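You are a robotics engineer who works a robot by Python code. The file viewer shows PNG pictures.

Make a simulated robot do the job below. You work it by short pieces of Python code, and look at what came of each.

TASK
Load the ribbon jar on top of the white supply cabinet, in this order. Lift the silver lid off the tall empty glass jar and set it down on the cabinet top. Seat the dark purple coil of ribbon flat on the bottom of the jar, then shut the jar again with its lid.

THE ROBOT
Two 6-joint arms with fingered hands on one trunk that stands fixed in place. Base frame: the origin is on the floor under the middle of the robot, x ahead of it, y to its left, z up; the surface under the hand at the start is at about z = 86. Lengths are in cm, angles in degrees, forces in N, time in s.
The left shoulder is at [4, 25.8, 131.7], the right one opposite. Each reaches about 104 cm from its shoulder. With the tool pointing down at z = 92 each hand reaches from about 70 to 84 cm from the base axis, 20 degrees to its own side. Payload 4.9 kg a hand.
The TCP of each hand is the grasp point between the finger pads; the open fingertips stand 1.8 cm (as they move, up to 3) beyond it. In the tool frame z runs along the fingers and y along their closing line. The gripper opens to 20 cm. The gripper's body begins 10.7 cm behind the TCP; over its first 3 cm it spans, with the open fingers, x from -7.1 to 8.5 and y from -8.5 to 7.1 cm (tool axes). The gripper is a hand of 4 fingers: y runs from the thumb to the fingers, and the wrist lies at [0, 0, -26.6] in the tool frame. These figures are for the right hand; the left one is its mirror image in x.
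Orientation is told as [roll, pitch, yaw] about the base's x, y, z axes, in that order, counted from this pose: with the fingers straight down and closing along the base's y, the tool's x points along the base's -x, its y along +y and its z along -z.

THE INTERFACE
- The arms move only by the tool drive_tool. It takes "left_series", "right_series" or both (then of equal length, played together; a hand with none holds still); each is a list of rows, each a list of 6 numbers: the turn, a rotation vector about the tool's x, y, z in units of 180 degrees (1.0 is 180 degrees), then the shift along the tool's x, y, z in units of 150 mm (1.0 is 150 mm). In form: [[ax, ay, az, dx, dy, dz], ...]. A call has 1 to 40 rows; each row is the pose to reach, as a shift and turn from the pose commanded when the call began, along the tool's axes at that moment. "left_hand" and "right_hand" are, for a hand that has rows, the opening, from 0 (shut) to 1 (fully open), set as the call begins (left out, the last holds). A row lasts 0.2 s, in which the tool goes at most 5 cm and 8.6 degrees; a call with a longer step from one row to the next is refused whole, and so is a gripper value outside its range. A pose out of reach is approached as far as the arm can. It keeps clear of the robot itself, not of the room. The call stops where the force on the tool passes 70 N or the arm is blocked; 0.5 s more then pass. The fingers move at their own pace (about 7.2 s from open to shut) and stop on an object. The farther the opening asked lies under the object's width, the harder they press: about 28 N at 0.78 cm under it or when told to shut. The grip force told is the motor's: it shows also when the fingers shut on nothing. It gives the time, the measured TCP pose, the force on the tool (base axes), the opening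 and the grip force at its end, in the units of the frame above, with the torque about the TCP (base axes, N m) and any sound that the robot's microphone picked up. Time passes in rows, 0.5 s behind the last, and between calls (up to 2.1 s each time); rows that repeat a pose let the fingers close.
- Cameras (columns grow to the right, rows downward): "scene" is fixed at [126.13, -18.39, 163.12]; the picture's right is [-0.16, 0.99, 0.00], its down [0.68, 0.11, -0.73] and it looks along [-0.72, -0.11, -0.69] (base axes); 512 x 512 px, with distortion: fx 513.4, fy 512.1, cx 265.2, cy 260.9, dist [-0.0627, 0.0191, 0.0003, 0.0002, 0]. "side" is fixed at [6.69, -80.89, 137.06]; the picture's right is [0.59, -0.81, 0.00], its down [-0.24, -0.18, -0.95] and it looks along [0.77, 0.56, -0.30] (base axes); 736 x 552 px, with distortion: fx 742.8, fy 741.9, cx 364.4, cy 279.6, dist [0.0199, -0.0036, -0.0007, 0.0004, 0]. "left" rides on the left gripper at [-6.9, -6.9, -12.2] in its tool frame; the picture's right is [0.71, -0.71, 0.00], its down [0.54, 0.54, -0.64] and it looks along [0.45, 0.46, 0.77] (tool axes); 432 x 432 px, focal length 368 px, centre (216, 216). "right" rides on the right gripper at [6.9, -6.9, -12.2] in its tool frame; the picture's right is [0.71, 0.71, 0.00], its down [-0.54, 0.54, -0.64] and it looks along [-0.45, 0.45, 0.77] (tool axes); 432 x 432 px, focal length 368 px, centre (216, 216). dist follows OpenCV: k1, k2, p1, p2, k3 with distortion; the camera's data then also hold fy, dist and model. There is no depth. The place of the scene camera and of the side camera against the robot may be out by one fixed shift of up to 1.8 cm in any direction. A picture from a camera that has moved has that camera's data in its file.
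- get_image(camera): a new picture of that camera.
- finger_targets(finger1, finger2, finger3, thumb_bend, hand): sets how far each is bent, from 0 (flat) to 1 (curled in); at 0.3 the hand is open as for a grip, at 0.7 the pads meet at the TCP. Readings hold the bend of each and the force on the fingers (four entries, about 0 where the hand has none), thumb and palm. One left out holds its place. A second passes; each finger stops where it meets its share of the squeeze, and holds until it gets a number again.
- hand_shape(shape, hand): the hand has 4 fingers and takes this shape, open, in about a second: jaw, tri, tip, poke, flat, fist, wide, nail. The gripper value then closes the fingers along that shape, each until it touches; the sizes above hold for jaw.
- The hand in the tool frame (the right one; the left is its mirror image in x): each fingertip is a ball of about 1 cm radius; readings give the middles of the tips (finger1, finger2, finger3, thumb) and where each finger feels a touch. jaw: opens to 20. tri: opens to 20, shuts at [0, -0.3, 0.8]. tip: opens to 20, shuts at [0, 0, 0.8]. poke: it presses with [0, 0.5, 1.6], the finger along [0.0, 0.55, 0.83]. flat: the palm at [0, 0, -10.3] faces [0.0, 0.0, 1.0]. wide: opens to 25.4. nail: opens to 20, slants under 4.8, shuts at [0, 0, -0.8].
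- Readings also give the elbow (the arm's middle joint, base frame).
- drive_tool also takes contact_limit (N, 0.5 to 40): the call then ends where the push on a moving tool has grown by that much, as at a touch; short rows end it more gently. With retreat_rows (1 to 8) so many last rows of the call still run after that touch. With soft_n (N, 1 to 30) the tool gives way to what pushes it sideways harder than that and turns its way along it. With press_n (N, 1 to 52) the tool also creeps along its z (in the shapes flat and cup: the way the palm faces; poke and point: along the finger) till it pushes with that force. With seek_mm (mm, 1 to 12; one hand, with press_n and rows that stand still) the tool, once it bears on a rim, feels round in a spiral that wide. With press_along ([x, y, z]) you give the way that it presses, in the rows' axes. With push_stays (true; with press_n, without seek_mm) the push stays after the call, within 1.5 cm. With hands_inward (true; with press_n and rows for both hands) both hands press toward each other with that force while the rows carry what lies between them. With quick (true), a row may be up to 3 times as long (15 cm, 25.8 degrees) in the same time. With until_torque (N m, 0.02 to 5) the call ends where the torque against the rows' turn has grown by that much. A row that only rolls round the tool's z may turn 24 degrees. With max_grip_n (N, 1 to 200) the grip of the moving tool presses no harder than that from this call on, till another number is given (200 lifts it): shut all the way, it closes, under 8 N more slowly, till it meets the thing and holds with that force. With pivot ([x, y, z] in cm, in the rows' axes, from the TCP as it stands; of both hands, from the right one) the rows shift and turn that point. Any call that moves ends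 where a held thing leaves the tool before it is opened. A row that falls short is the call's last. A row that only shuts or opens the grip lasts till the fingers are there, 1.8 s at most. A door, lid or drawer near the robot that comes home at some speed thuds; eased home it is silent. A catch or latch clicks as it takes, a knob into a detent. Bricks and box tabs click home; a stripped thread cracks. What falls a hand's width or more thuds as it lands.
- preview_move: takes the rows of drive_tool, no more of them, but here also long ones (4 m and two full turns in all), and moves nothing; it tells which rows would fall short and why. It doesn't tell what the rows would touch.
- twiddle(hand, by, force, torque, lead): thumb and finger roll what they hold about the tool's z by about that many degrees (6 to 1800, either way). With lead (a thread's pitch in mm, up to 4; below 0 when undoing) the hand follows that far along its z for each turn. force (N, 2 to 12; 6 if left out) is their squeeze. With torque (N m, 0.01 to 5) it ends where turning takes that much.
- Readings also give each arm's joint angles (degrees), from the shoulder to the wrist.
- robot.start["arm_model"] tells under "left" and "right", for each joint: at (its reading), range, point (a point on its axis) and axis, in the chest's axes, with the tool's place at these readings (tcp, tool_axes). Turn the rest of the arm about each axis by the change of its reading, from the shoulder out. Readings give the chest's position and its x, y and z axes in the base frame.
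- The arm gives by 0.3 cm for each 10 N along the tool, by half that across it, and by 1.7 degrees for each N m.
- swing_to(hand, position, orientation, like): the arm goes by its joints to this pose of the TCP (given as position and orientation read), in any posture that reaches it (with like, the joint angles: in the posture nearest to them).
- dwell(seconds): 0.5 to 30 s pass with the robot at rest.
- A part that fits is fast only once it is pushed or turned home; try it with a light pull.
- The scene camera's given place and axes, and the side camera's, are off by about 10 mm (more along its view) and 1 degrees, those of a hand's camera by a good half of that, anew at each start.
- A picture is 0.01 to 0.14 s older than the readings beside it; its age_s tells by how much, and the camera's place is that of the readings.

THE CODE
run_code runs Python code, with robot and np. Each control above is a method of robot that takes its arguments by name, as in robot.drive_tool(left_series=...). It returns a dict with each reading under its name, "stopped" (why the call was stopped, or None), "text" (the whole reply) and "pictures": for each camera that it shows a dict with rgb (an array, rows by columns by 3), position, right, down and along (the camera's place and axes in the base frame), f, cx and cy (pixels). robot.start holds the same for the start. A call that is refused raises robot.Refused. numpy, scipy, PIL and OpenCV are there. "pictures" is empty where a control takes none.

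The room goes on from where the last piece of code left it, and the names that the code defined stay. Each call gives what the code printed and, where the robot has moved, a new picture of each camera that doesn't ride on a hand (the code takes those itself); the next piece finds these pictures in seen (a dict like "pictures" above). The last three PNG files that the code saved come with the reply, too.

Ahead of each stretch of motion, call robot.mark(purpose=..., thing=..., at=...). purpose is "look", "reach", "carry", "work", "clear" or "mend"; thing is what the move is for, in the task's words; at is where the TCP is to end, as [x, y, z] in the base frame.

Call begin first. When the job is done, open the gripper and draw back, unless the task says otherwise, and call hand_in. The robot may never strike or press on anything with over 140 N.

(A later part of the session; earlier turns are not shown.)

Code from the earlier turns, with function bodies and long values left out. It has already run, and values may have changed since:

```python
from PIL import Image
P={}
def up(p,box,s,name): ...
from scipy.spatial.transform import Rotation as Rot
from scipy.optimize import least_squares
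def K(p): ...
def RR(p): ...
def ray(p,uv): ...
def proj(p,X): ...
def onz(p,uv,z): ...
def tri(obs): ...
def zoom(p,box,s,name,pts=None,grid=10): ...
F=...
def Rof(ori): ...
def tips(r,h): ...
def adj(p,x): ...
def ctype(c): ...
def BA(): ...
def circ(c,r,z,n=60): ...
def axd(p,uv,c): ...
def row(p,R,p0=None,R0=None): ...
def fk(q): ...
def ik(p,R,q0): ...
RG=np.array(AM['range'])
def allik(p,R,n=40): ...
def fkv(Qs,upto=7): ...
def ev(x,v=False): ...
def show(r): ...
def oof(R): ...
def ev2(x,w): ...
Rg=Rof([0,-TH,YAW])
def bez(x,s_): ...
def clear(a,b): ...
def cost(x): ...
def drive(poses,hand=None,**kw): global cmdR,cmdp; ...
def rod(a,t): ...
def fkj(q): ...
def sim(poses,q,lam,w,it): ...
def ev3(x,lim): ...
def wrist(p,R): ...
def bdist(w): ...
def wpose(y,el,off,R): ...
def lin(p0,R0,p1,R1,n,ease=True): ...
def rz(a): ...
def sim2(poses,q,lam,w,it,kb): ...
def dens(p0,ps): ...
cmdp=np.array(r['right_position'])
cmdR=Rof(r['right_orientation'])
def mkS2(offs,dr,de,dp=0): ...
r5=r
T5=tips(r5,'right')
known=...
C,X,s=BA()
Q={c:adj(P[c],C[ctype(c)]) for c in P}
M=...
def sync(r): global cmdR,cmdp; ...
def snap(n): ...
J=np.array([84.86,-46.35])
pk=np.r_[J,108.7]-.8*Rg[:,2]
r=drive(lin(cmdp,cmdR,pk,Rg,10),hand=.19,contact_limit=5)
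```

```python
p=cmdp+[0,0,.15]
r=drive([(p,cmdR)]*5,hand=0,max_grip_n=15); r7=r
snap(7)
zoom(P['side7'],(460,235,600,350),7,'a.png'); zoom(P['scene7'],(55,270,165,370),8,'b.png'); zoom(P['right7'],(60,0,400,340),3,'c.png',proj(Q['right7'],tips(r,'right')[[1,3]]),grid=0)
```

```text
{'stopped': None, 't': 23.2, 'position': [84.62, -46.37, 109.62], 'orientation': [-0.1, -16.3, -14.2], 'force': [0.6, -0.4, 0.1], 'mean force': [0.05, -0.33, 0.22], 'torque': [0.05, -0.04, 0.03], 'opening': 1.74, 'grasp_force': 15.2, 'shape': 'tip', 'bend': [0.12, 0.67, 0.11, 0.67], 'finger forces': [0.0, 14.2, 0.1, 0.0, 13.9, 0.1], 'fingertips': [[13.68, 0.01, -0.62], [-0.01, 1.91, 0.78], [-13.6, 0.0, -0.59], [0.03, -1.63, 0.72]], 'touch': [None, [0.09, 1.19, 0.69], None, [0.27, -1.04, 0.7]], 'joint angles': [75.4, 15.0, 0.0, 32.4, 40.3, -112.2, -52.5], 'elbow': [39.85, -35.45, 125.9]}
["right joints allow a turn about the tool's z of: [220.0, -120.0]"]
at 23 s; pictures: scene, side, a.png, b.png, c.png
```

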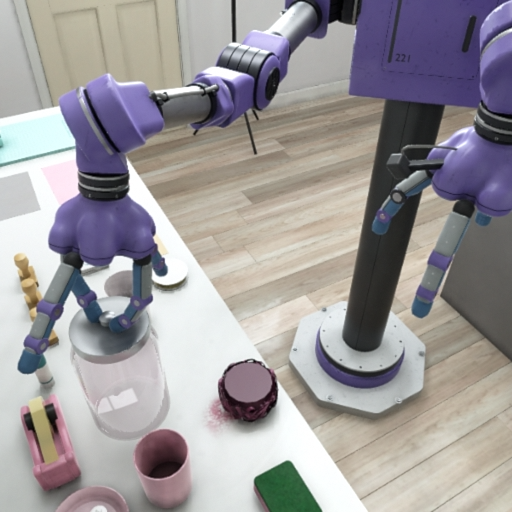

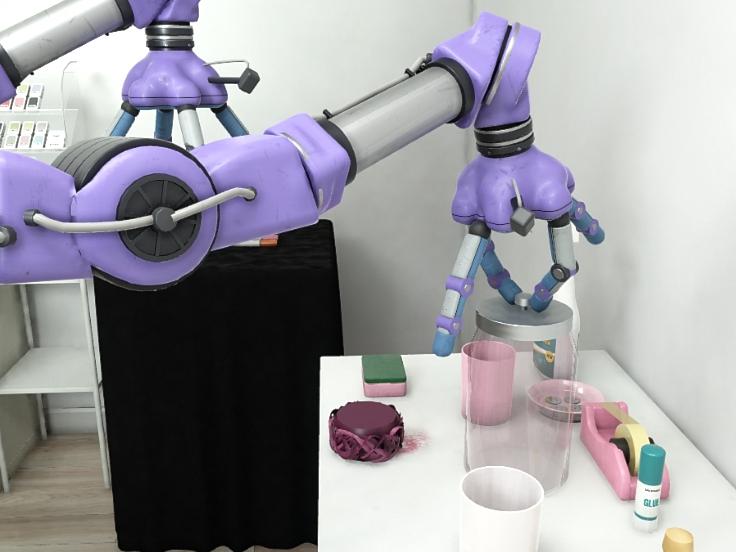

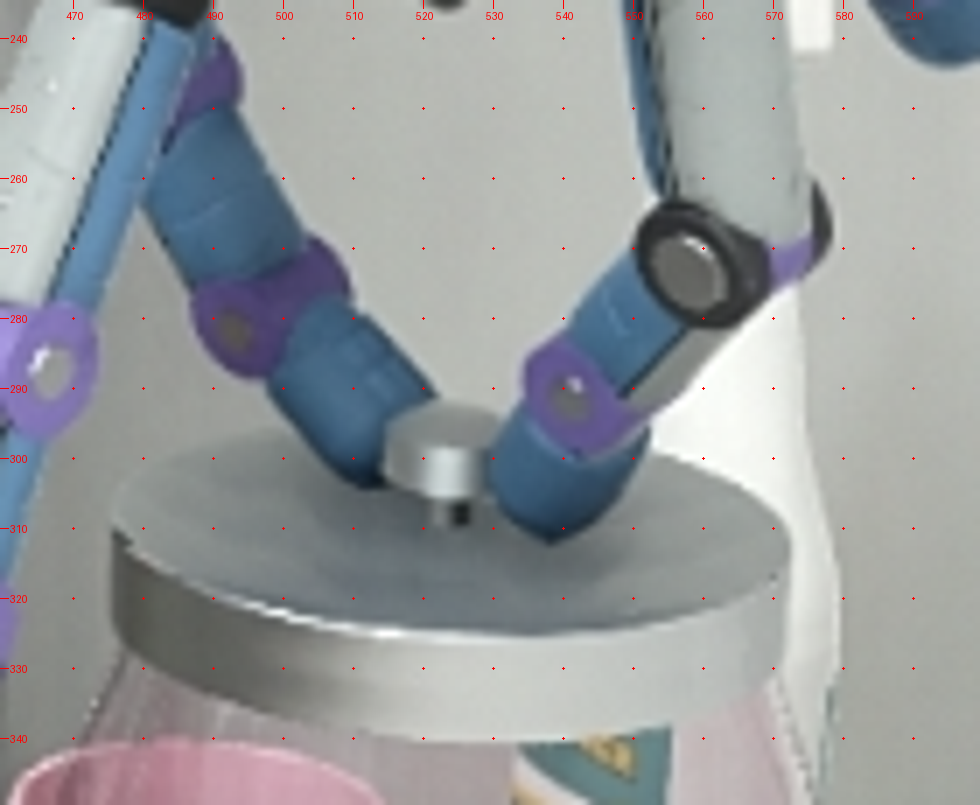

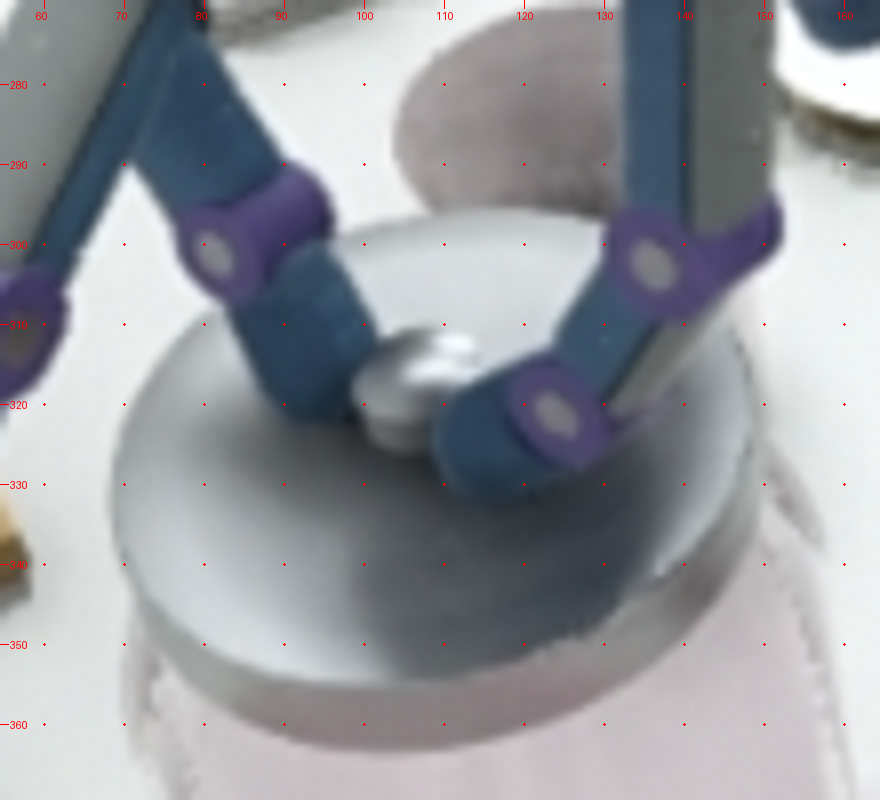

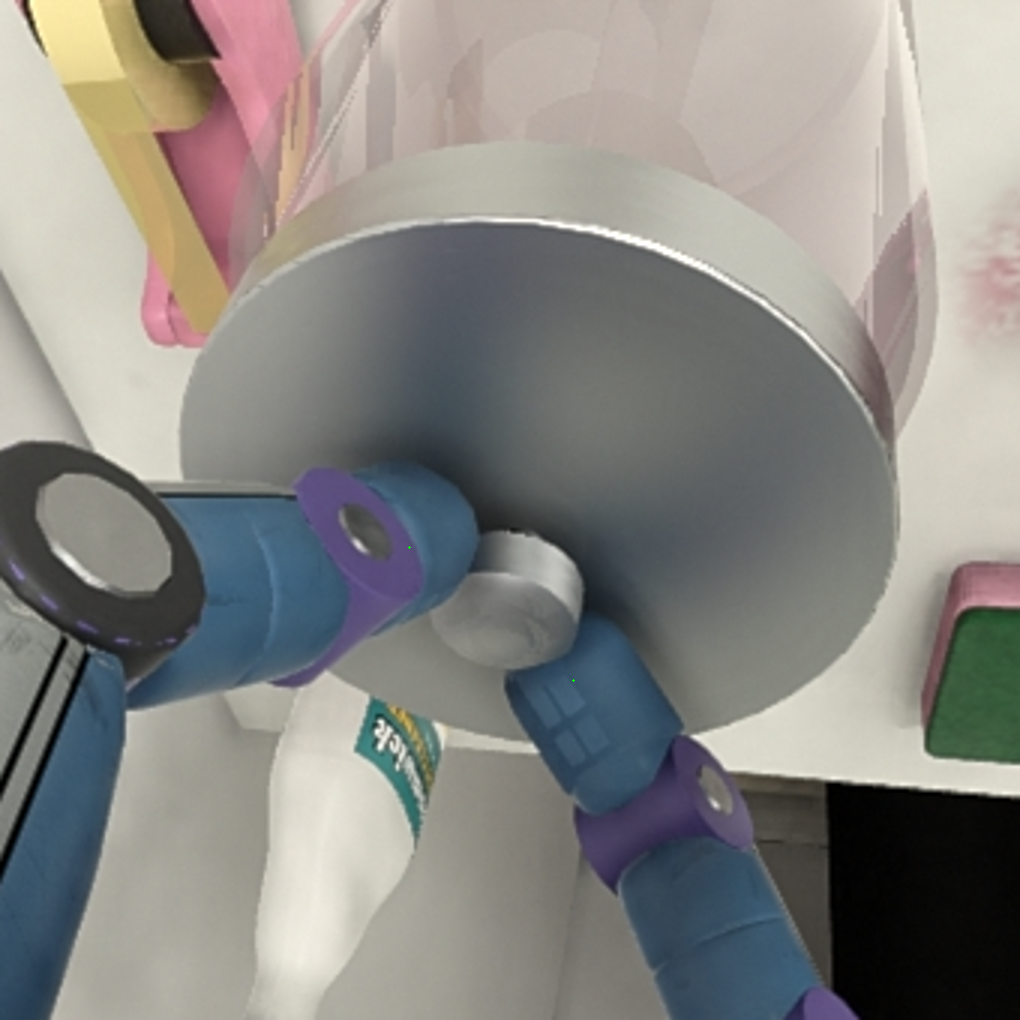

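```python
from scipy.interpolate import BSpline
def curve(pts,R1=None,vmax=2.2,acc=.45,rot=(.15,.85),v0=0,v1=0):
    pts=np.array([cmdp]+[np.array(p,float) for p in pts]); k=min(2,len(pts)-1); n=len(pts)
    sp=BSpline(np.r_[[0]*k,np.linspace(0,1,n-k+1),[1]*k],pts,k)(np.linspace(0,1,600))
    s=np.r_[0,np.cumsum(np.linalg.norm(np.diff(sp,axis=0),axis=1))]; m=(s[1:]+s[:-1])/2
    v=np.minimum(vmax,np.minimum(np.sqrt(v0**2+2*acc*m),np.sqrt(v1**2+2*acc*(s[-1]-m))))
    t=np.r_[0,np.cumsum(np.diff(s)/v)]; N=int(np.ceil(t[-1])); ss=np.interp(np.linspace(0,t[-1],N+1)[1:],t,s)
    rv=np.zeros(3) if R1 is None else Rot.from_matrix(cmdR.T@R1).as_rotvec(); out=[]
    for x in ss:
        u=np.clip((x/s[-1]-rot[0])/(rot[1]-rot[0]),0,1);u=3*u*u-2*u**3
        out.append((np.array([np.interp(x,s,sp[:,i]) for i in range(3)]),cmdR@Rot.from_rotvec(rv*u).as_matrix()))
    return out
def check(ps,q):
    o=[]
    for p,R in ps: q,e=ik(p,R,np.clip(q,RG[:,0]+.01,RG[:,1]-.01)); o.append(np.r_[q,e])
    o=np.array(o); t=robot.preview_move(right_series=[row(*x) for x in ps])['text'].split('\n')[0]
    print(len(ps),'qmin',o.min(0).round(0),'qmax',o.max(0).round(0),t); return t.startswith('every') and o[:,7].max()<.05
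sync(r7); Rlid=cmdR.copy(); plid=cmdp.copy()
LS=np.array([68.2,-39.5]); Rrest=rz(-14)@Rlid
ps=curve([plid+[0,0,2.5],plid+[0,0,4.3],[81,-41,113.8],[76.3,-35.3,112.5],[LS[0]+1,LS[1]+1,101],[*LS,96],[*LS,91.3]],Rrest,acc=.3,rot=(.4,.9))
print(np.array([[*p,np.linalg.norm(p[:2]+[.2,-.05]-J),p[2]-3.85] for p,R in ps]))
if check(ps,r7['right_joint angles']):
    robot.mark(purpose='carry',thing='silver lid',at=[float(LS[0]),float(LS[1]),89.5])
    r=drive(ps); snap(8)
    zoom(P['side8'],(300,290,620,552),3,'a.png',grid=20); zoom(P['scene8'],(55,250,290,450),4,'b.png',grid=20); zoom(P['right8'],(0,0,432,432),2,'c.png',grid=0)
```

```text
[[ 84.62 -46.37 109.82   0.08 105.97]
 [ 84.62 -46.37 110.29   0.08 106.44]
 [ 84.62 -46.37 111.04   0.08 107.19]
 [ 84.62 -46.37 112.07   0.08 108.22]
 [ 84.54 -46.26 113.35   0.12 109.5 ]
 [ 83.71 -45.02 113.81   1.59 109.96]
 [ 82.66 -43.47 113.85   3.47 110.  ]
 [ 81.45 -41.75 113.74   5.57 109.89]
 [ 80.18 -40.06 113.52   7.68 109.67]
 [ 78.87 -38.42 113.21   9.78 109.36]
 [ 77.44 -37.03 112.53  11.75 108.68]
 [ 75.95 -36.4  111.17  13.18 107.32]
 [ 74.61 -36.36 109.53  14.14 105.68]
 [ 73.41 -36.64 107.79  14.83 103.94]
 [ 72.31 -37.1  106.03  15.4  102.18]
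 [ 71.26 -37.59 104.25  15.98 100.4 ]
 [ 70.27 -38.07 102.43  16.58  98.58]
 [ 69.38 -38.54 100.56  17.13  96.71]
 [ 68.72 -38.98  98.6   17.54  94.75]
 [ 68.44 -39.26  96.76  17.68  92.91]
 [ 68.31 -39.39  95.16  17.75  91.31]
 [ 68.24 -39.46  93.83  17.79  89.98]
 [ 68.21 -39.49  92.78  17.8   88.93]
 [ 68.2  -39.5   92.01  17.81  88.16]
 [ 68.2  -39.5   91.52  17.81  87.67]
 [ 68.2  -39.5   91.3   17.81  87.45]]
26 qmin [  29.   10.    0.   32.   40. -152.  -52.    0.] qmax [  79.   15.    0.   89.   68. -113.  -10.    0.] every row is in reach
{'stopped': 'stopped in row 25 (right hand): the force on the tool passed its limit at 84 N (the readings are from after the stop); the commanded pose is now the measured one', 't': 28.6, 'position': [68.16, -39.1, 96.64], 'orientation': [-0.6, -34.9, -23.1], 'force': [3.8, -3.0, 0.1], 'torque': [0.3, 0.37, -0.04], 'opening': 1.68, 'grasp_force': 15.0, 'shape': 'tip', 'bend': [0.26, 0.67, 0.0, 0.67], 'finger forces': [0.0, 14.1, 0.0, 0.0, 13.7, 0.0], 'fingertips': [[11.51, -0.07, 0.66], [-0.01, 1.91, 0.78], [-14.97, -0.08, -1.58], [0.01, -1.55, 0.83]], 'touch': [None, [0.09, 1.19, 0.83], None, [0.1, -1.01, 0.69]], 'joint angles': [20.4, 13.0, 0.0, 104.1, 36.1, -112.9, -31.0], 'elbow': [19.86, -34.21, 98.9]}
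["right joints allow a turn about the tool's z of: [190.0, -140.0]", 'stops so far: 1, the hardest at 84 N', 'stopped in row 25 (right hand): the force on the tool passed its limit at 84 N (the readings are from after the stop); the commanded pose is now the measured one']
at 29 s; hardest force stop 84 N; pictures: scene, side, a.png, b.png, c.png
```

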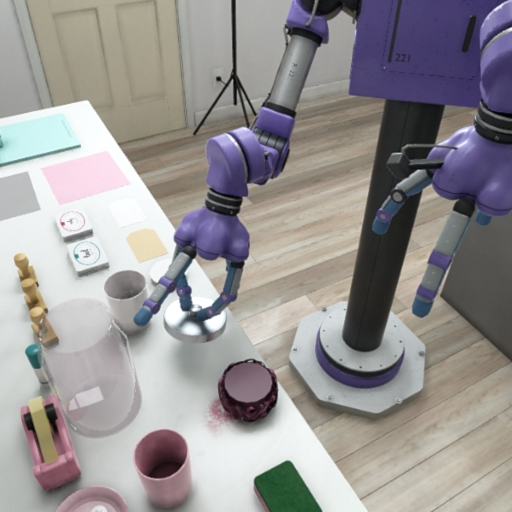

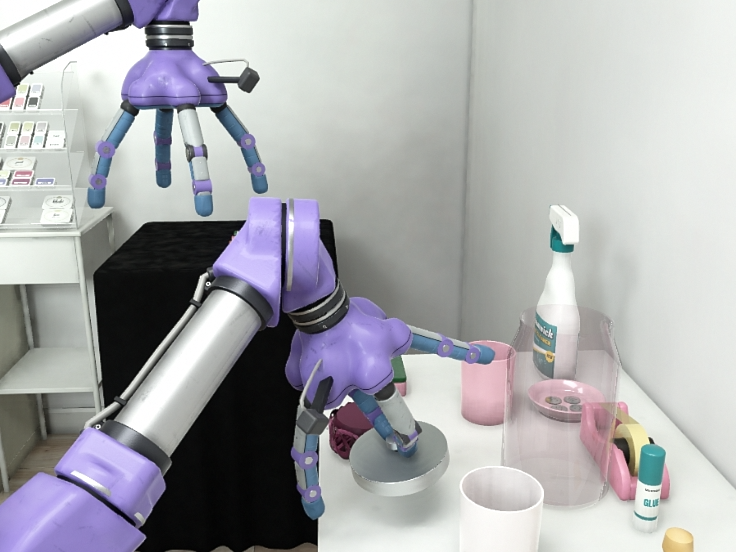

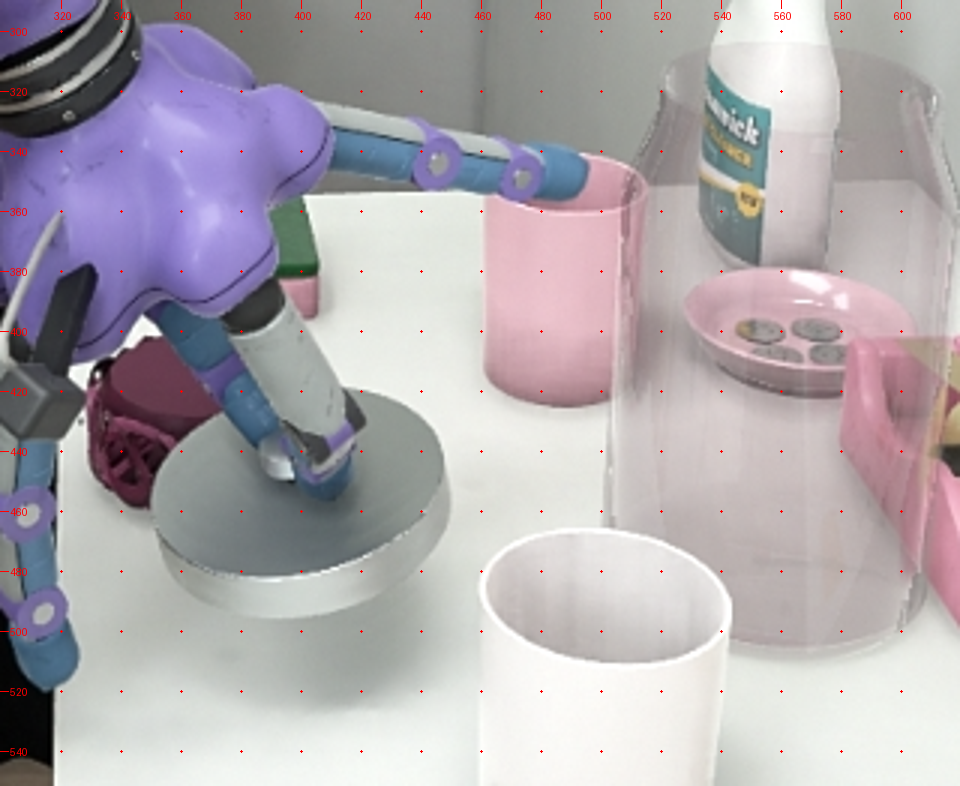

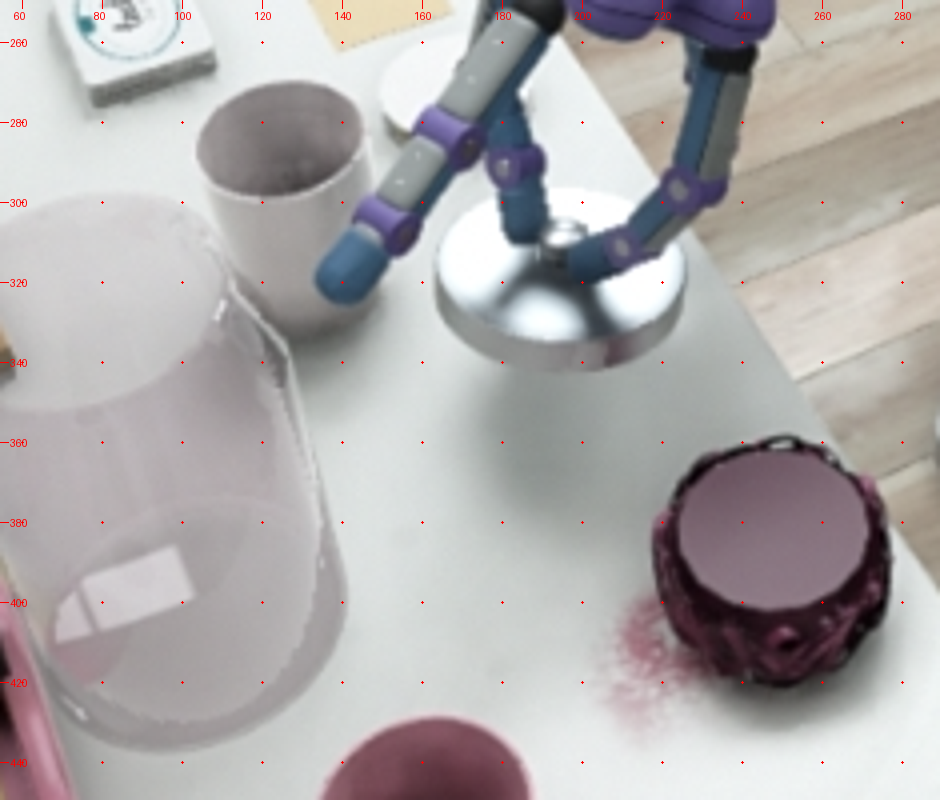

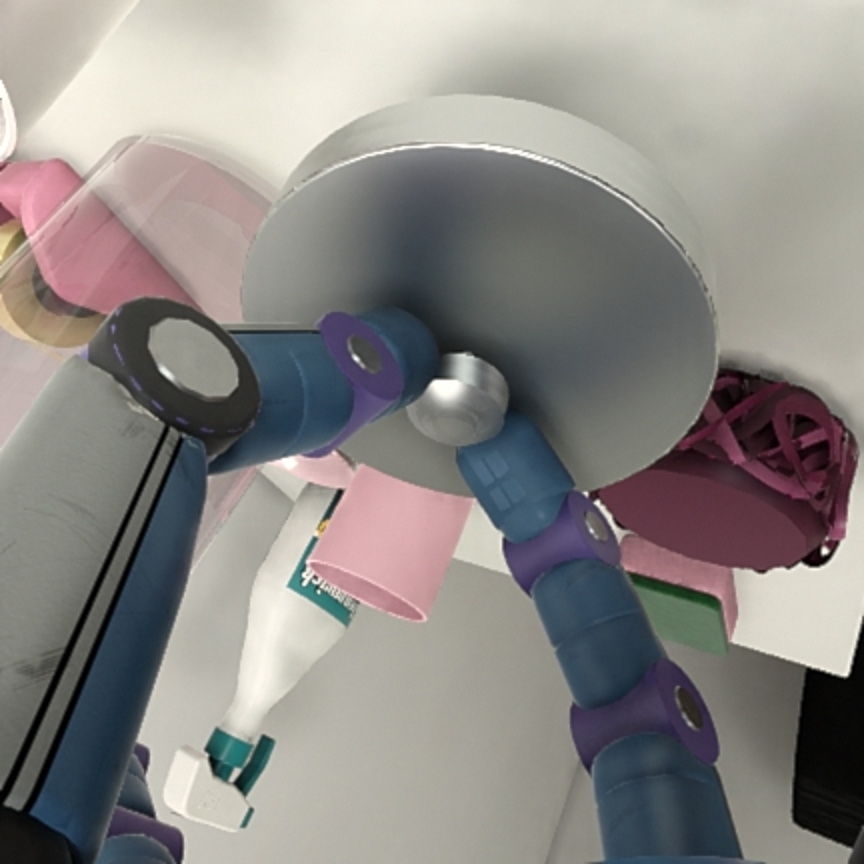

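```python
r8=r; rr=robot.get_image(camera='scene'); print(rr['text'])
for p,R in ps[10:]: print((p+R@np.array([-13.6,0,-.6])).round(1),np.linalg.norm((p+R@np.array([-13.6,0,-.6]))[:2]-J).round(1),end='; ')
d=np.abs(P['scene8']['rgb'].astype(int)-P['scene']['rgb'].astype(int)).max(2); d2=np.abs(P['side8']['rgb'].astype(int)-P['side']['rgb'].astype(int)).max(2)
Image.fromarray(np.clip(np.hstack([d,d2[40:]])*4,0,255).astype('uint8')).save('a.png')
def enh(p,lo=130,hi=225):
    q=dict(p); q['rgb']=np.clip((p['rgb'].astype(float)-lo)*255/(hi-lo),0,255).astype('uint8'); return q
zoom(enh(P['side8'],100,210),(490,290,640,520),5,'b.png'); zoom(enh(P['scene8']),(20,285,150,445),6,'c.png')
```

```text
taken
[ 89.9 -40.2 116.9] 8.0; [ 88.4 -39.6 115.6] 7.6; [ 87.  -39.8 113.9] 6.9; [ 85.7 -40.5 112.2] 6.0; [ 84.5 -41.4 110.4] 5.0; [ 83.3 -42.3 108.6] 4.3; [ 82.1 -43.2 106.8] 4.2; [ 81.  -44.1 104.9] 4.5; [ 80.2 -44.9 103. ] 4.9; [ 79.8 -45.3 101.1] 5.1; [ 79.7 -45.5  99.5] 5.3; [ 79.6 -45.5  98.2] 5.3; [ 79.6 -45.6  97.2] 5.3; [ 79.6 -45.6  96.4] 5.4; [ 79.6 -45.6  95.9] 5.4; [ 79.6 -45.6  95.7] 5.4;
at 29 s; pictures: a.png, b.png, c.png
```

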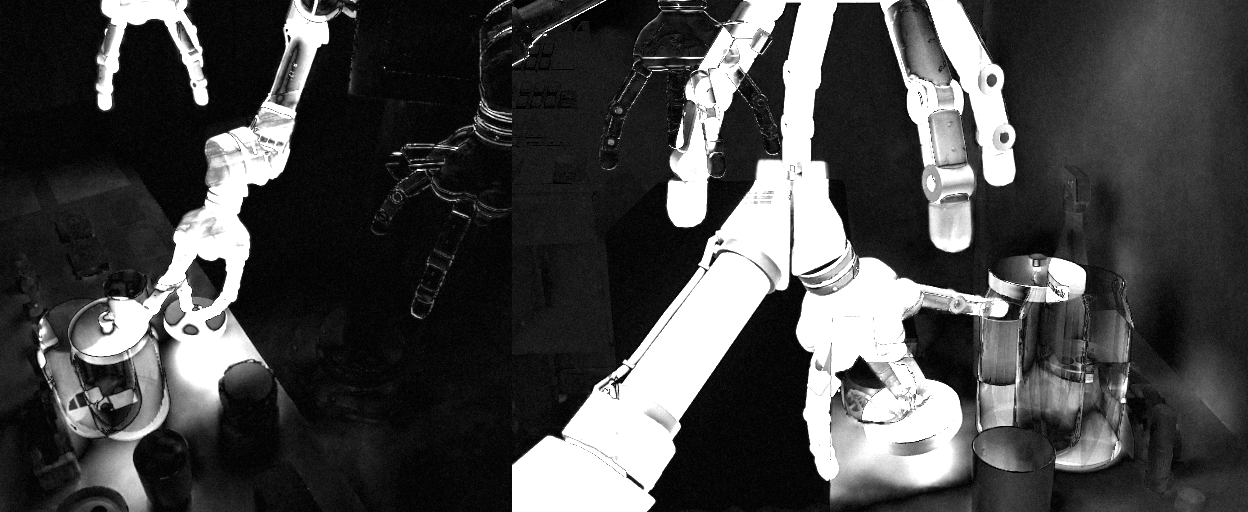

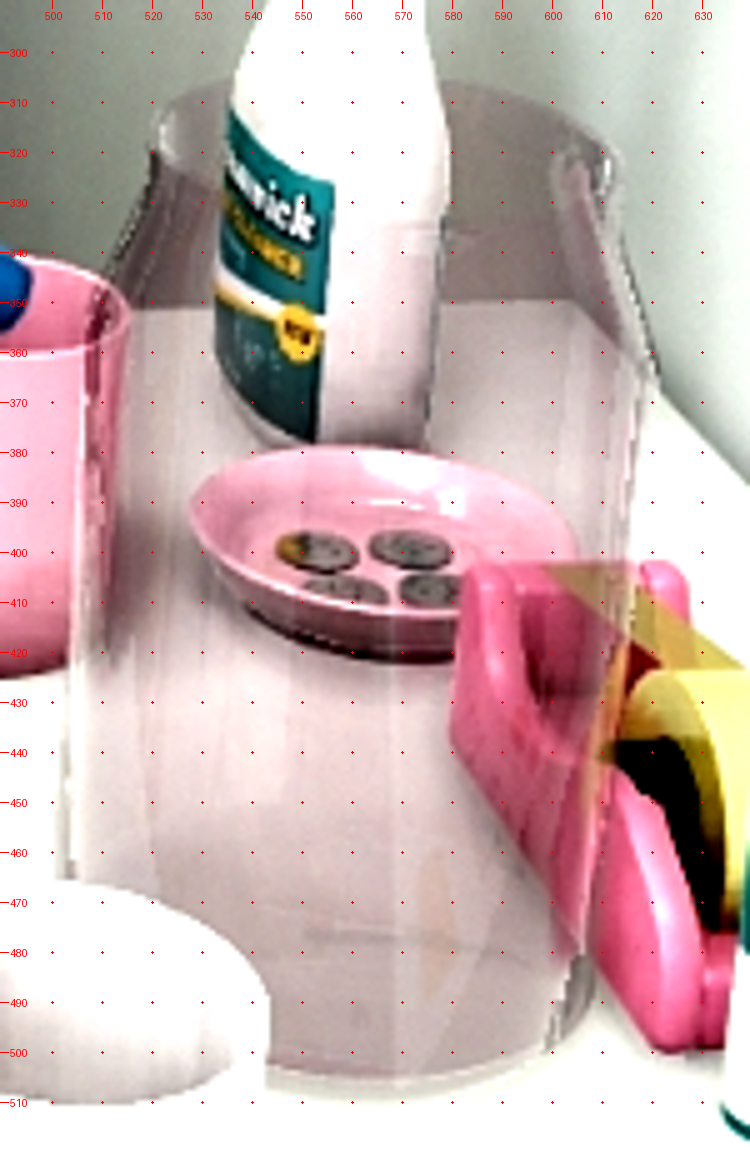

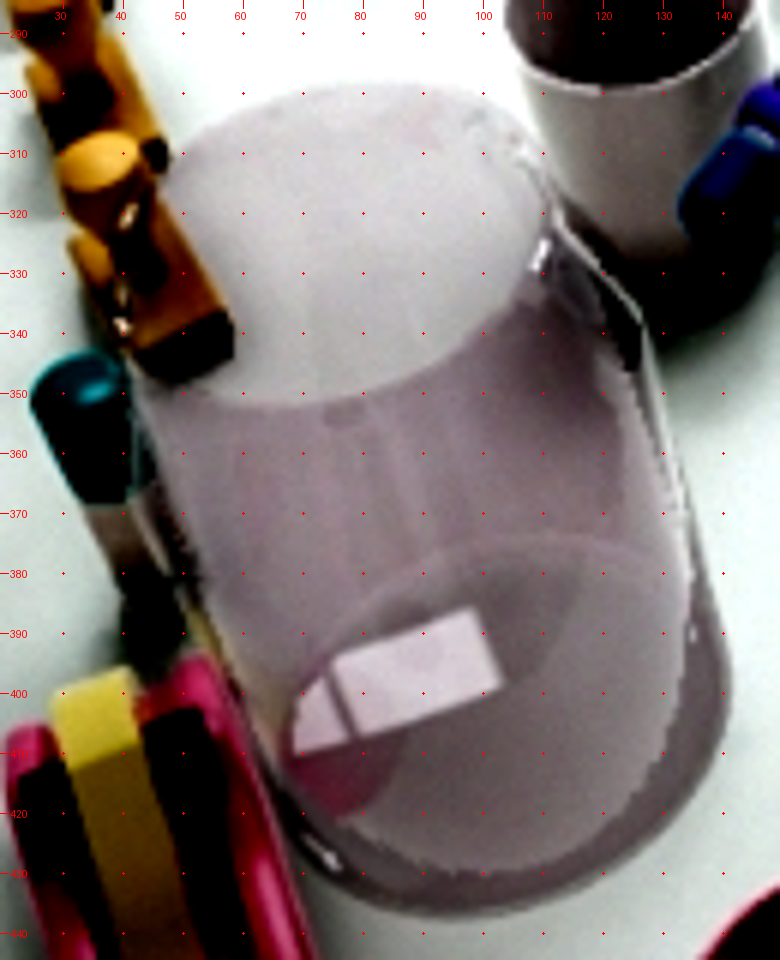

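```python
def fitc(obs,x0,tilt=False,r=None):
    def f(x):
        n=np.array([x[4],x[5],1.]) if tilt else np.array([0,0,1.]); n/=np.linalg.norm(n)
        rad=x[3] if r is None else r
        e1=np.cross([0,1,0],n);e1/=np.linalg.norm(e1);e2=np.cross(n,e1);a=np.linspace(0,2*np.pi,721)
        W=x[:3]+rad*(np.outer(np.cos(a),e1)+np.outer(np.sin(a),e2));o=[]
        for c,uvs in obs.items():
            U=proj(Q[c],W)
            for uv in uvs:
                i=np.argmin(np.linalg.norm(U[:-1]-uv,axis=1));t=U[i+1]-U[i];t/=np.linalg.norm(t);d=uv-U[i];o.append(t[0]*d[1]-t[1]*d[0])
        return np.array(o)
    s=least_squares(f,np.array(x0,float),diff_step=None,loss='soft_l1'); return s.x,s.fun
x,e=fitc({'side8':[(520.7,318),(525,311),(534,307),(580,305.3),(595,309.3),(607,315),(614,324),(580,336),(560,334.7)],'scene8':[(50,308.3),(60,302.5),(72,299),(85,297.7),(98,300.5),(108,308),(112,319),(100,340.5),(90,346.5),(78,351),(66,352.5),(55,351)]},[85,-51,107,5.2]); print(x,e)
J2=x[:2]; print('moved',J2-J,np.linalg.norm(J2-J))
for nm,c,uv in [('L','side8',(505.5,380)),('R','side8',(621,366)),('L','side8',(501,455)),('R','side8',(609,490)),('sh','side8',(519,330)),('sh','side8',(612.5,337)),('R','scene8',(141.5,398)),('R','scene8',(127,338))]: print(nm,axd(Q[c],uv,J2))
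x,e=fitc({'right8':[(121,150),(127,115),(150,90),(185,76),(225,71),(270,76),(310,93),(340,120),(356,155),(357,188),(345,218),(320,238),(230,247.5),(195,239)],'scene8':[(163,315),(175,328),(195,334),(215,329),(226,315),(170,303)],'side8':[(350,458),(360,475),(390,481.5),(420,475),(440,461),(447.5,444),(435,423),(362,437)]},[68.5,-39,94.5,5.5,-.2,.1],True,5.5); print(x,e)
nl=np.array([x[4],x[5],1]);nl/=np.linalg.norm(nl); sync(r8); print('lid in tool',cmdR.T@(x[:3]-cmdp),cmdR.T@nl, 'was',Rlid.T@(np.r_[J,107.5]-plid),Rlid.T@[0,0,1])
print(tips(r8,'right'))
print(robot.preview_move(right_series=[[0]*6])['text'])
zoom(P['right8'],(0,0,432,432),2,'a.png',proj(Q['right8'],circ(J2,6.4,85.9)),grid=0)
```

```text
[ 85.32 -51.2  107.11   5.11] [ 0.08 -0.82 -0.39  1.14  0.74  0.25 -0.05  0.24  0.19  0.36  0.06 -0.52 -0.38 -0.29  0.07  0.86  0.61 -0.05 -0.16 -0.33 -0.59]
moved [ 0.46 -4.85] 4.873452991524795
L (np.float64(6.37), np.float64(98.96))
R (np.float64(6.3), np.float64(102.29))
L (np.float64(6.39), np.float64(88.92))
R (np.float64(6.44), np.float64(86.32))
sh (np.float64(5.18), np.float64(105.37))
sh (np.float64(5.09), np.float64(105.6))
R (np.float64(6.24), np.float64(84.42))
R (np.float64(6.47), np.float64(101.04))
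[ 69.56 -39.01  94.1    6.29  -0.27   0.09] [-0.04  1.41  0.36 -2.27 -2.21  0.06  1.41  0.9  -1.63 -1.75  1.09  1.11 -1.04  0.89 -0.11 -0.39  0.84 -0.46  0.91 -0.49  1.01  1.5  -0.06  0.41
  0.83  0.01 -1.87 -2.84]
lid in tool [0.43 0.66 2.79] [-0.33 -0.04 -0.94] was [0.38 0.08 2.1 ] [-0.28 -0.   -0.96]
[[ 59.79 -35.62  89.51]
 [ 69.33 -37.53  95.99]
 [ 78.6  -43.62 106.5 ]
 [ 67.97 -40.71  95.97]]
every row is in reach
right fingertips at the last pose, as now bent (base frame): [[59.8, -34.6, 90.0], [69.9, -37.4, 95.2], [79.3, -44.0, 102.3], [68.4, -40.5, 95.2]]
at 29 s; pictures: scene, side, a.png
```

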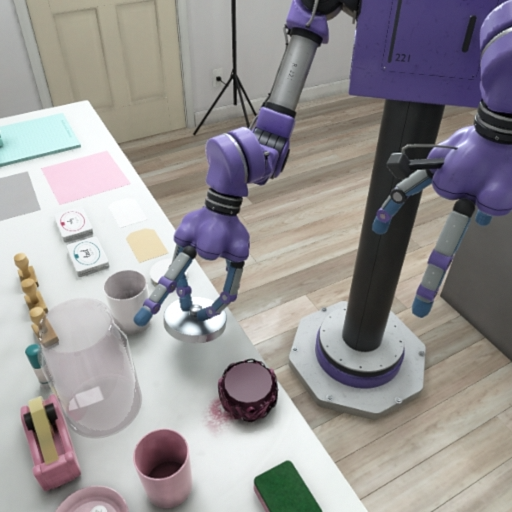

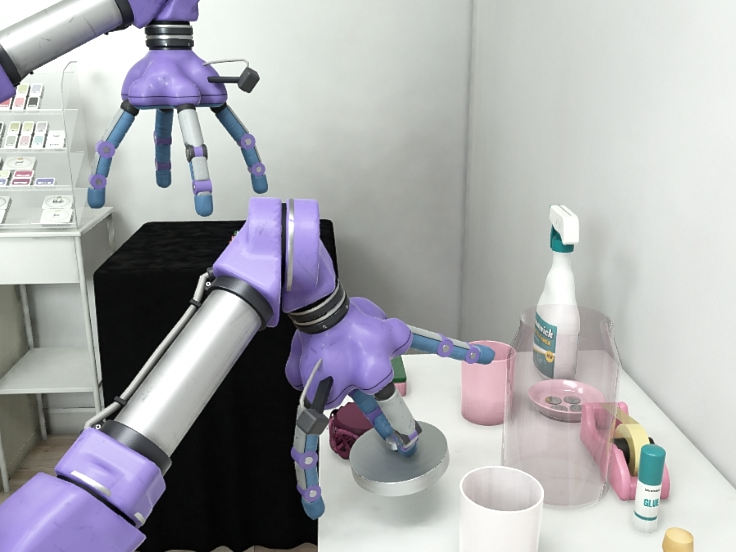

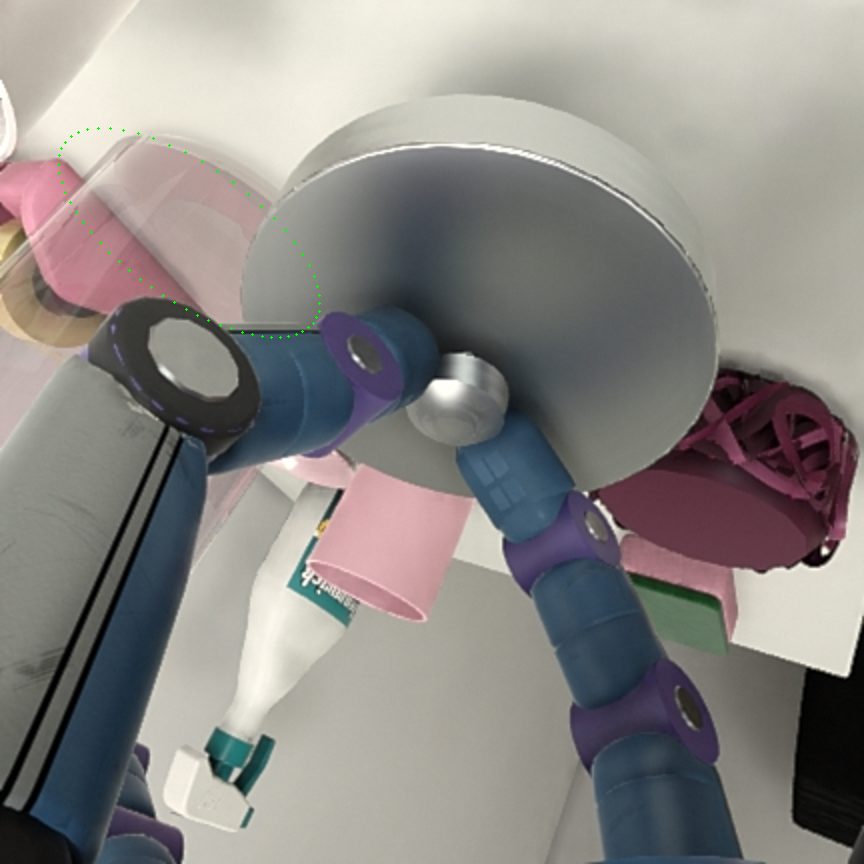

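```python
def campose(p): return np.array(p['position']),RR(p).T
c7,M7=campose(P['right7']); Rtc=Rlid.T@M7; ptc=Rlid.T@(c7-plid)
def tcp_from(p):
    c,M=campose(p);R=M@Rtc.T;return c-R@ptc,R
snap(9)
for n in ('right8','right9'):
    p,R=tcp_from(P[n]);print(p,np.array(oof(R)))
Tp=np.array([[59.8,-34.6,90.0],[69.9,-37.4,95.2],[79.3,-44.0,102.3],[68.4,-40.5,95.2]]); print((Tp-p)@R)
print(tri([(Q['side9'],(486,347)),(Q['scene9'],(141,317))]))
zoom(P['side9'],(280,290,620,552),3,'a.png',np.vstack([proj(Q['side9'],Tp)]),grid=0); zoom(P['scene9'],(55,200,290,450),4,'b.png',proj(Q['scene9'],Tp),grid=0); zoom(P['right9'],(100,30,380,280),4,'c.png')
```

```text
[ 68.94 -38.95  96.19] [  0.41 -31.39 -24.93]
[ 68.89 -38.92  95.95] [  0.85 -28.08 -25.68]
[[ 11.68  -0.06   0.51]
 [  0.13   1.79   0.81]
 [-13.21  -0.07  -0.15]
 [  0.14  -1.65   0.75]]
(array([ 79.78, -43.93, 103.81]), [array([-1.2, -0. ]), array([-0.9,  0.2])])
at 29 s; pictures: a.png, b.png, c.png
```

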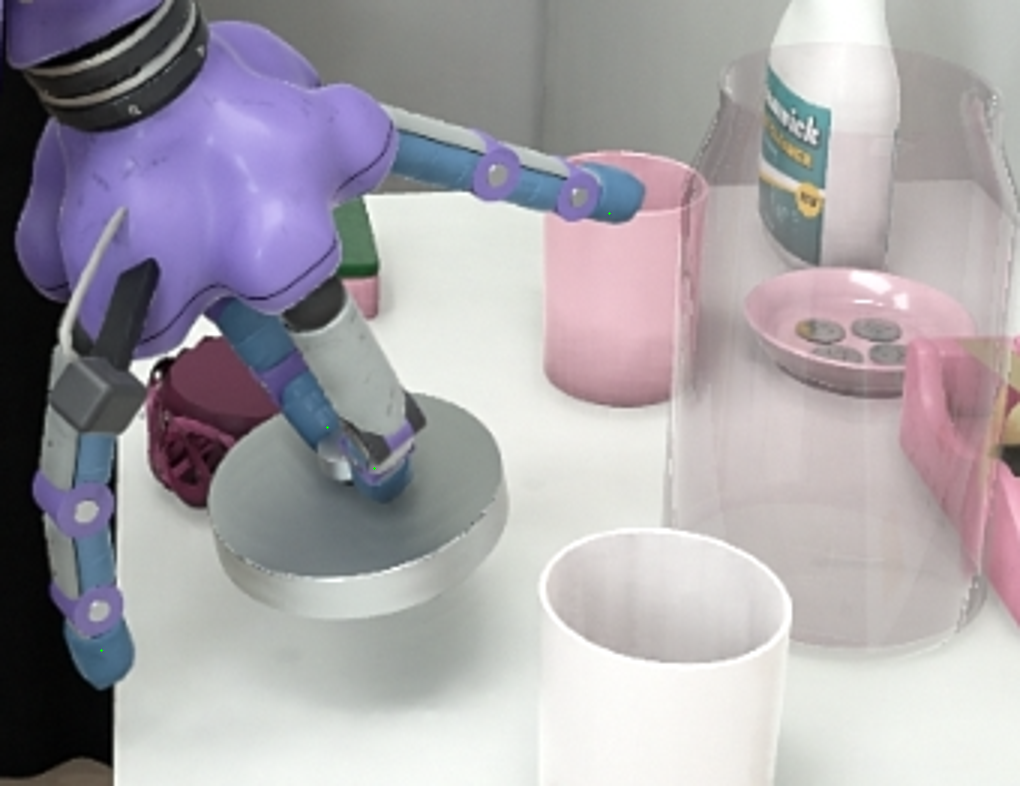

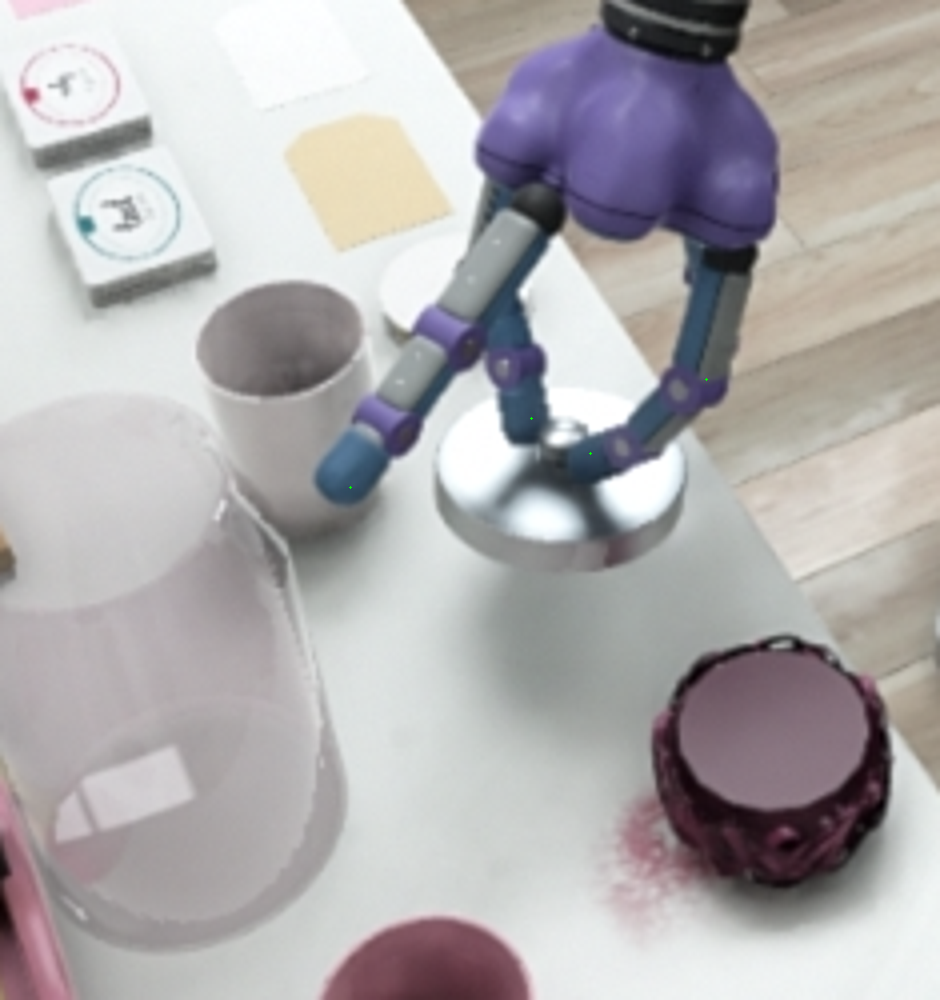

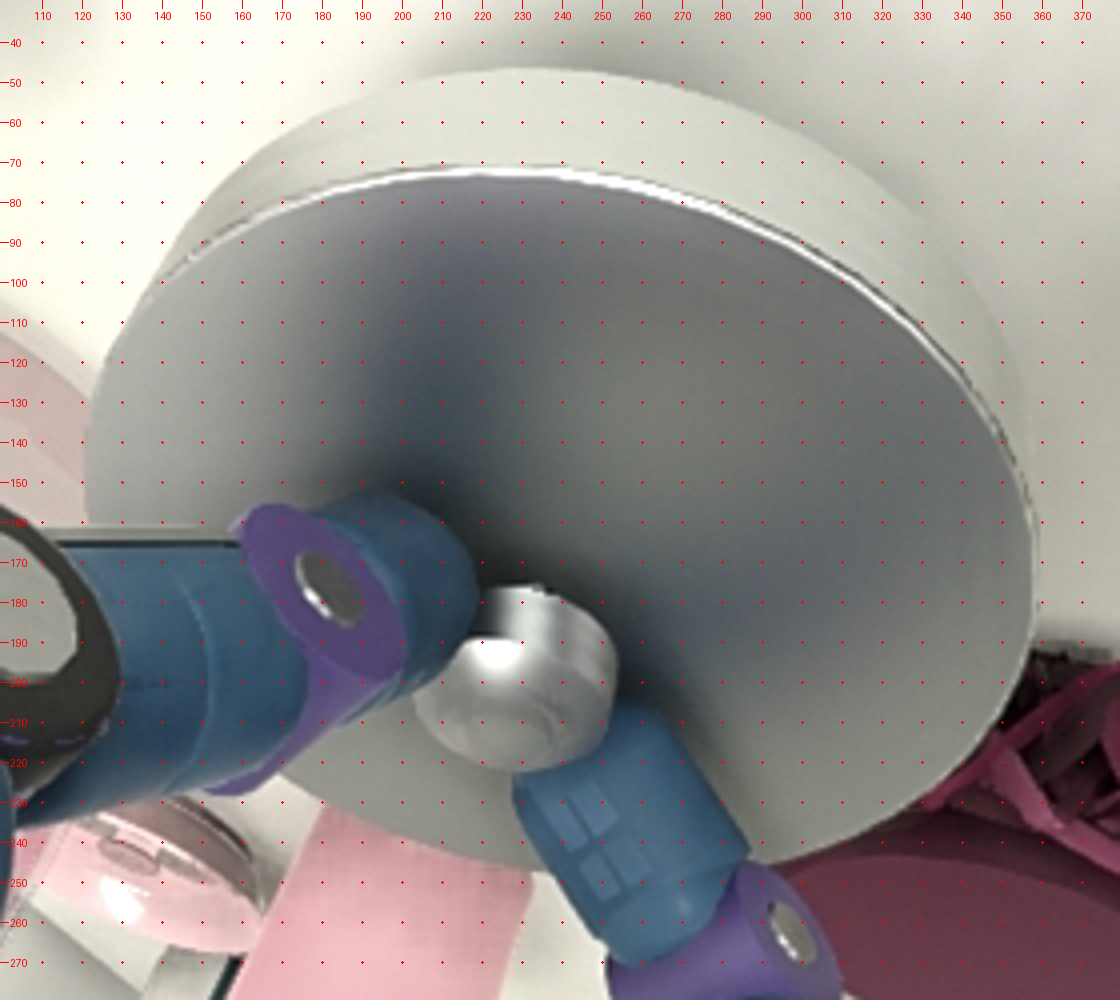

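```python
cmdp,cmdR=tcp_from(P['right9']); cmdR=Rot.from_matrix(cmdR).as_matrix()
td=[onz(Q['scene'],uv,z) for uv,z in [((38,402),89.5),((60,466),91.5)]]; print('tape',td)
OB={'whitecup':((66.2,-53.05),4.0,96),'pinkcup':((96.5,-36.3),3.9,96),'spool':((53.3,-49.6),4.4,87.6),'coil':((79.25,-27.45),5,90.6),'glue':((83,-62.6),1.5,95.6),'sponge1':((95,-19.5),4.4,89.2),'sponge2':((98,-17),4.4,89.2),'spray':((116,-37),6,115),'stamp':((73.2,-67.9),3.5,93),'jar':(tuple(J2),6.45,107.2)}
for i,s_ in enumerate(np.linspace(0,1,5)): OB['tape%d'%i]=(tuple((td[0]+(td[1]-td[0])*s_)[:2]),3.4,95)
def finger(d,tipr,tipz):
    b=np.array([6,-10.5]);t=np.array([tipr,tipz]);L=np.linalg.norm(t-b);l1,l2=6.9,6.3
    x=(L*L+l1*l1-l2*l2)/(2*L);h=np.sqrt(max(0,l1*l1-x*x))*(0.3 if tipr>14 else 1);u=(t-b)/L;k=b+u*x+h*np.array([u[1],-u[0]])
    pl=np.vstack([np.linspace(b,k,6),np.linspace(k,t,6)[1:]]); rad=np.r_[[1.55]*9,1.3,1.25]
    return np.c_[pl[:,:1]*d,pl[:,1],rad]
def handpts(op):
    a=np.linspace(0,2*np.pi,16,endpoint=False)
    return {'near':np.vstack([finger([1,0],*t) for t in[(14.6,-1.3),(13,-.2),(11,.8)]]),'far':np.vstack([finger([-1,0],*t) for t in[(14.6,-1.3),(13,-.2),(11,.8)]]),'f2':finger([0,1],op/2+1,.8),'th':finger([0,-1],op/2+1,.8),
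     'palm':np.vstack([np.c_[6*np.cos(a),6*np.sin(a),np.full(16,-12.8),np.full(16,2.5)],[[0,0,-15,4.8]]]),'cam':np.array([[7.6,-7.6,-13.3,2.8]])}
def dists(W,rad,ob):
    o={}
    for k,(c,R_,zt) in ob.items():
        dr=np.linalg.norm(W[:,:2]-c,axis=1)-R_;dz=W[:,2]-zt
        o[k]=(np.hypot(np.maximum(dr,0),np.maximum(dz,0))+np.minimum(np.maximum(dr,dz),0)-rad).min()
    dr=-((W[:,:2]-[48.41,-44.3])@[.631,-.776]);dz=W[:,2]-85.8
    o['table']=(np.hypot(np.maximum(dr,0),np.maximum(dz,0))+np.minimum(np.maximum(dr,dz),0)-rad).min(); return o
def heldpts(c,R_,z0,z1,p,R):
    W=np.vstack([circ(c,R_,z,24) for z in(z0,z1)]); return np.c_[(W-p)@R,np.zeros(48)]
LIDH=heldpts(J,5.55,105.8,107.6,plid,Rlid)
def clr(ps,op,held=None,ob=None,skip=(),n=6,pr=True):
    H=handpts(op); ob=OB if ob is None else ob
    if held is not None: H['held']=held
    o={}
    for i,(p,R) in enumerate(ps):
        for h,A in H.items():
            for k,d in dists(p+A[:,:3]@R.T,A[:,3],ob).items():
                if (h,k) not in skip and d<o.get((h,k),(99,))[0]: o[h,k]=(round(float(d),1),i)
    o=sorted(o.items(),key=lambda t:t[1])[:n]
    if pr: print(o)
    return o[0][1][0]
clr([(cmdp,cmdR)],2,LIDH)
ob2=dict(OB,jar0=(tuple(J),6.45,107.2)); best=[]
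for x in np.arange(61,70,1.):
  for ed in (7.5,8.5):
    y=-44.3+((x-48.41)*.631-ed)/.776
    for yaw in (-25,-32,-40,-48):
        R=rz(yaw+14.2)@Rlid; best.append((clr([(np.array([x,y,z]),R) for z in(89.6,95)],4.5,LIDH,ob2,skip=[('held','table'),('f2','table'),('th','table')],pr=False),x,round(y,1),ed,yaw))
print(sorted(best)[::-1][:12])
```

```text
tape [array([ 88.88, -60.41,  89.5 ]), array([ 99.1 , -51.14,  91.5 ])]
[(('far', 'jar'), (1.1, 0)), (('near', 'table'), (3.0, 0)), (('th', 'whitecup'), (4.4, 0)), (('held', 'whitecup'), (4.8, 0)), (('held', 'coil'), (5.0, 0)), (('held', 'table'), (5.3, 0))]
[(1.6, np.float64(66.0), np.float64(-39.7), 7.5, -48), (1.6, np.float64(65.0), np.float64(-40.5), 7.5, -48), (1.4, np.float64(67.0), np.float64(-38.8), 7.5, -48), (1.4, np.float64(65.0), np.float64(-40.5), 7.5, -40), (1.4, np.float64(64.0), np.float64(-41.3), 7.5, -40), (1.0, np.float64(66.0), np.float64(-39.7), 7.5, -40), (1.0, np.float64(64.0), np.float64(-41.3), 7.5, -32), (1.0, np.float64(63.0), np.float64(-42.1), 7.5, -32), (0.9, np.float64(62.0), np.float64(-42.9), 7.5, -32), (0.8, np.float64(63.0), np.float64(-42.1), 7.5, -40), (0.7, np.float64(65.0), np.float64(-40.5), 7.5, -32), (0.7, np.float64(64.0), np.float64(-41.3), 7.5, -48)]
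at 29 s; pictures: none, as the robot has not moved
```

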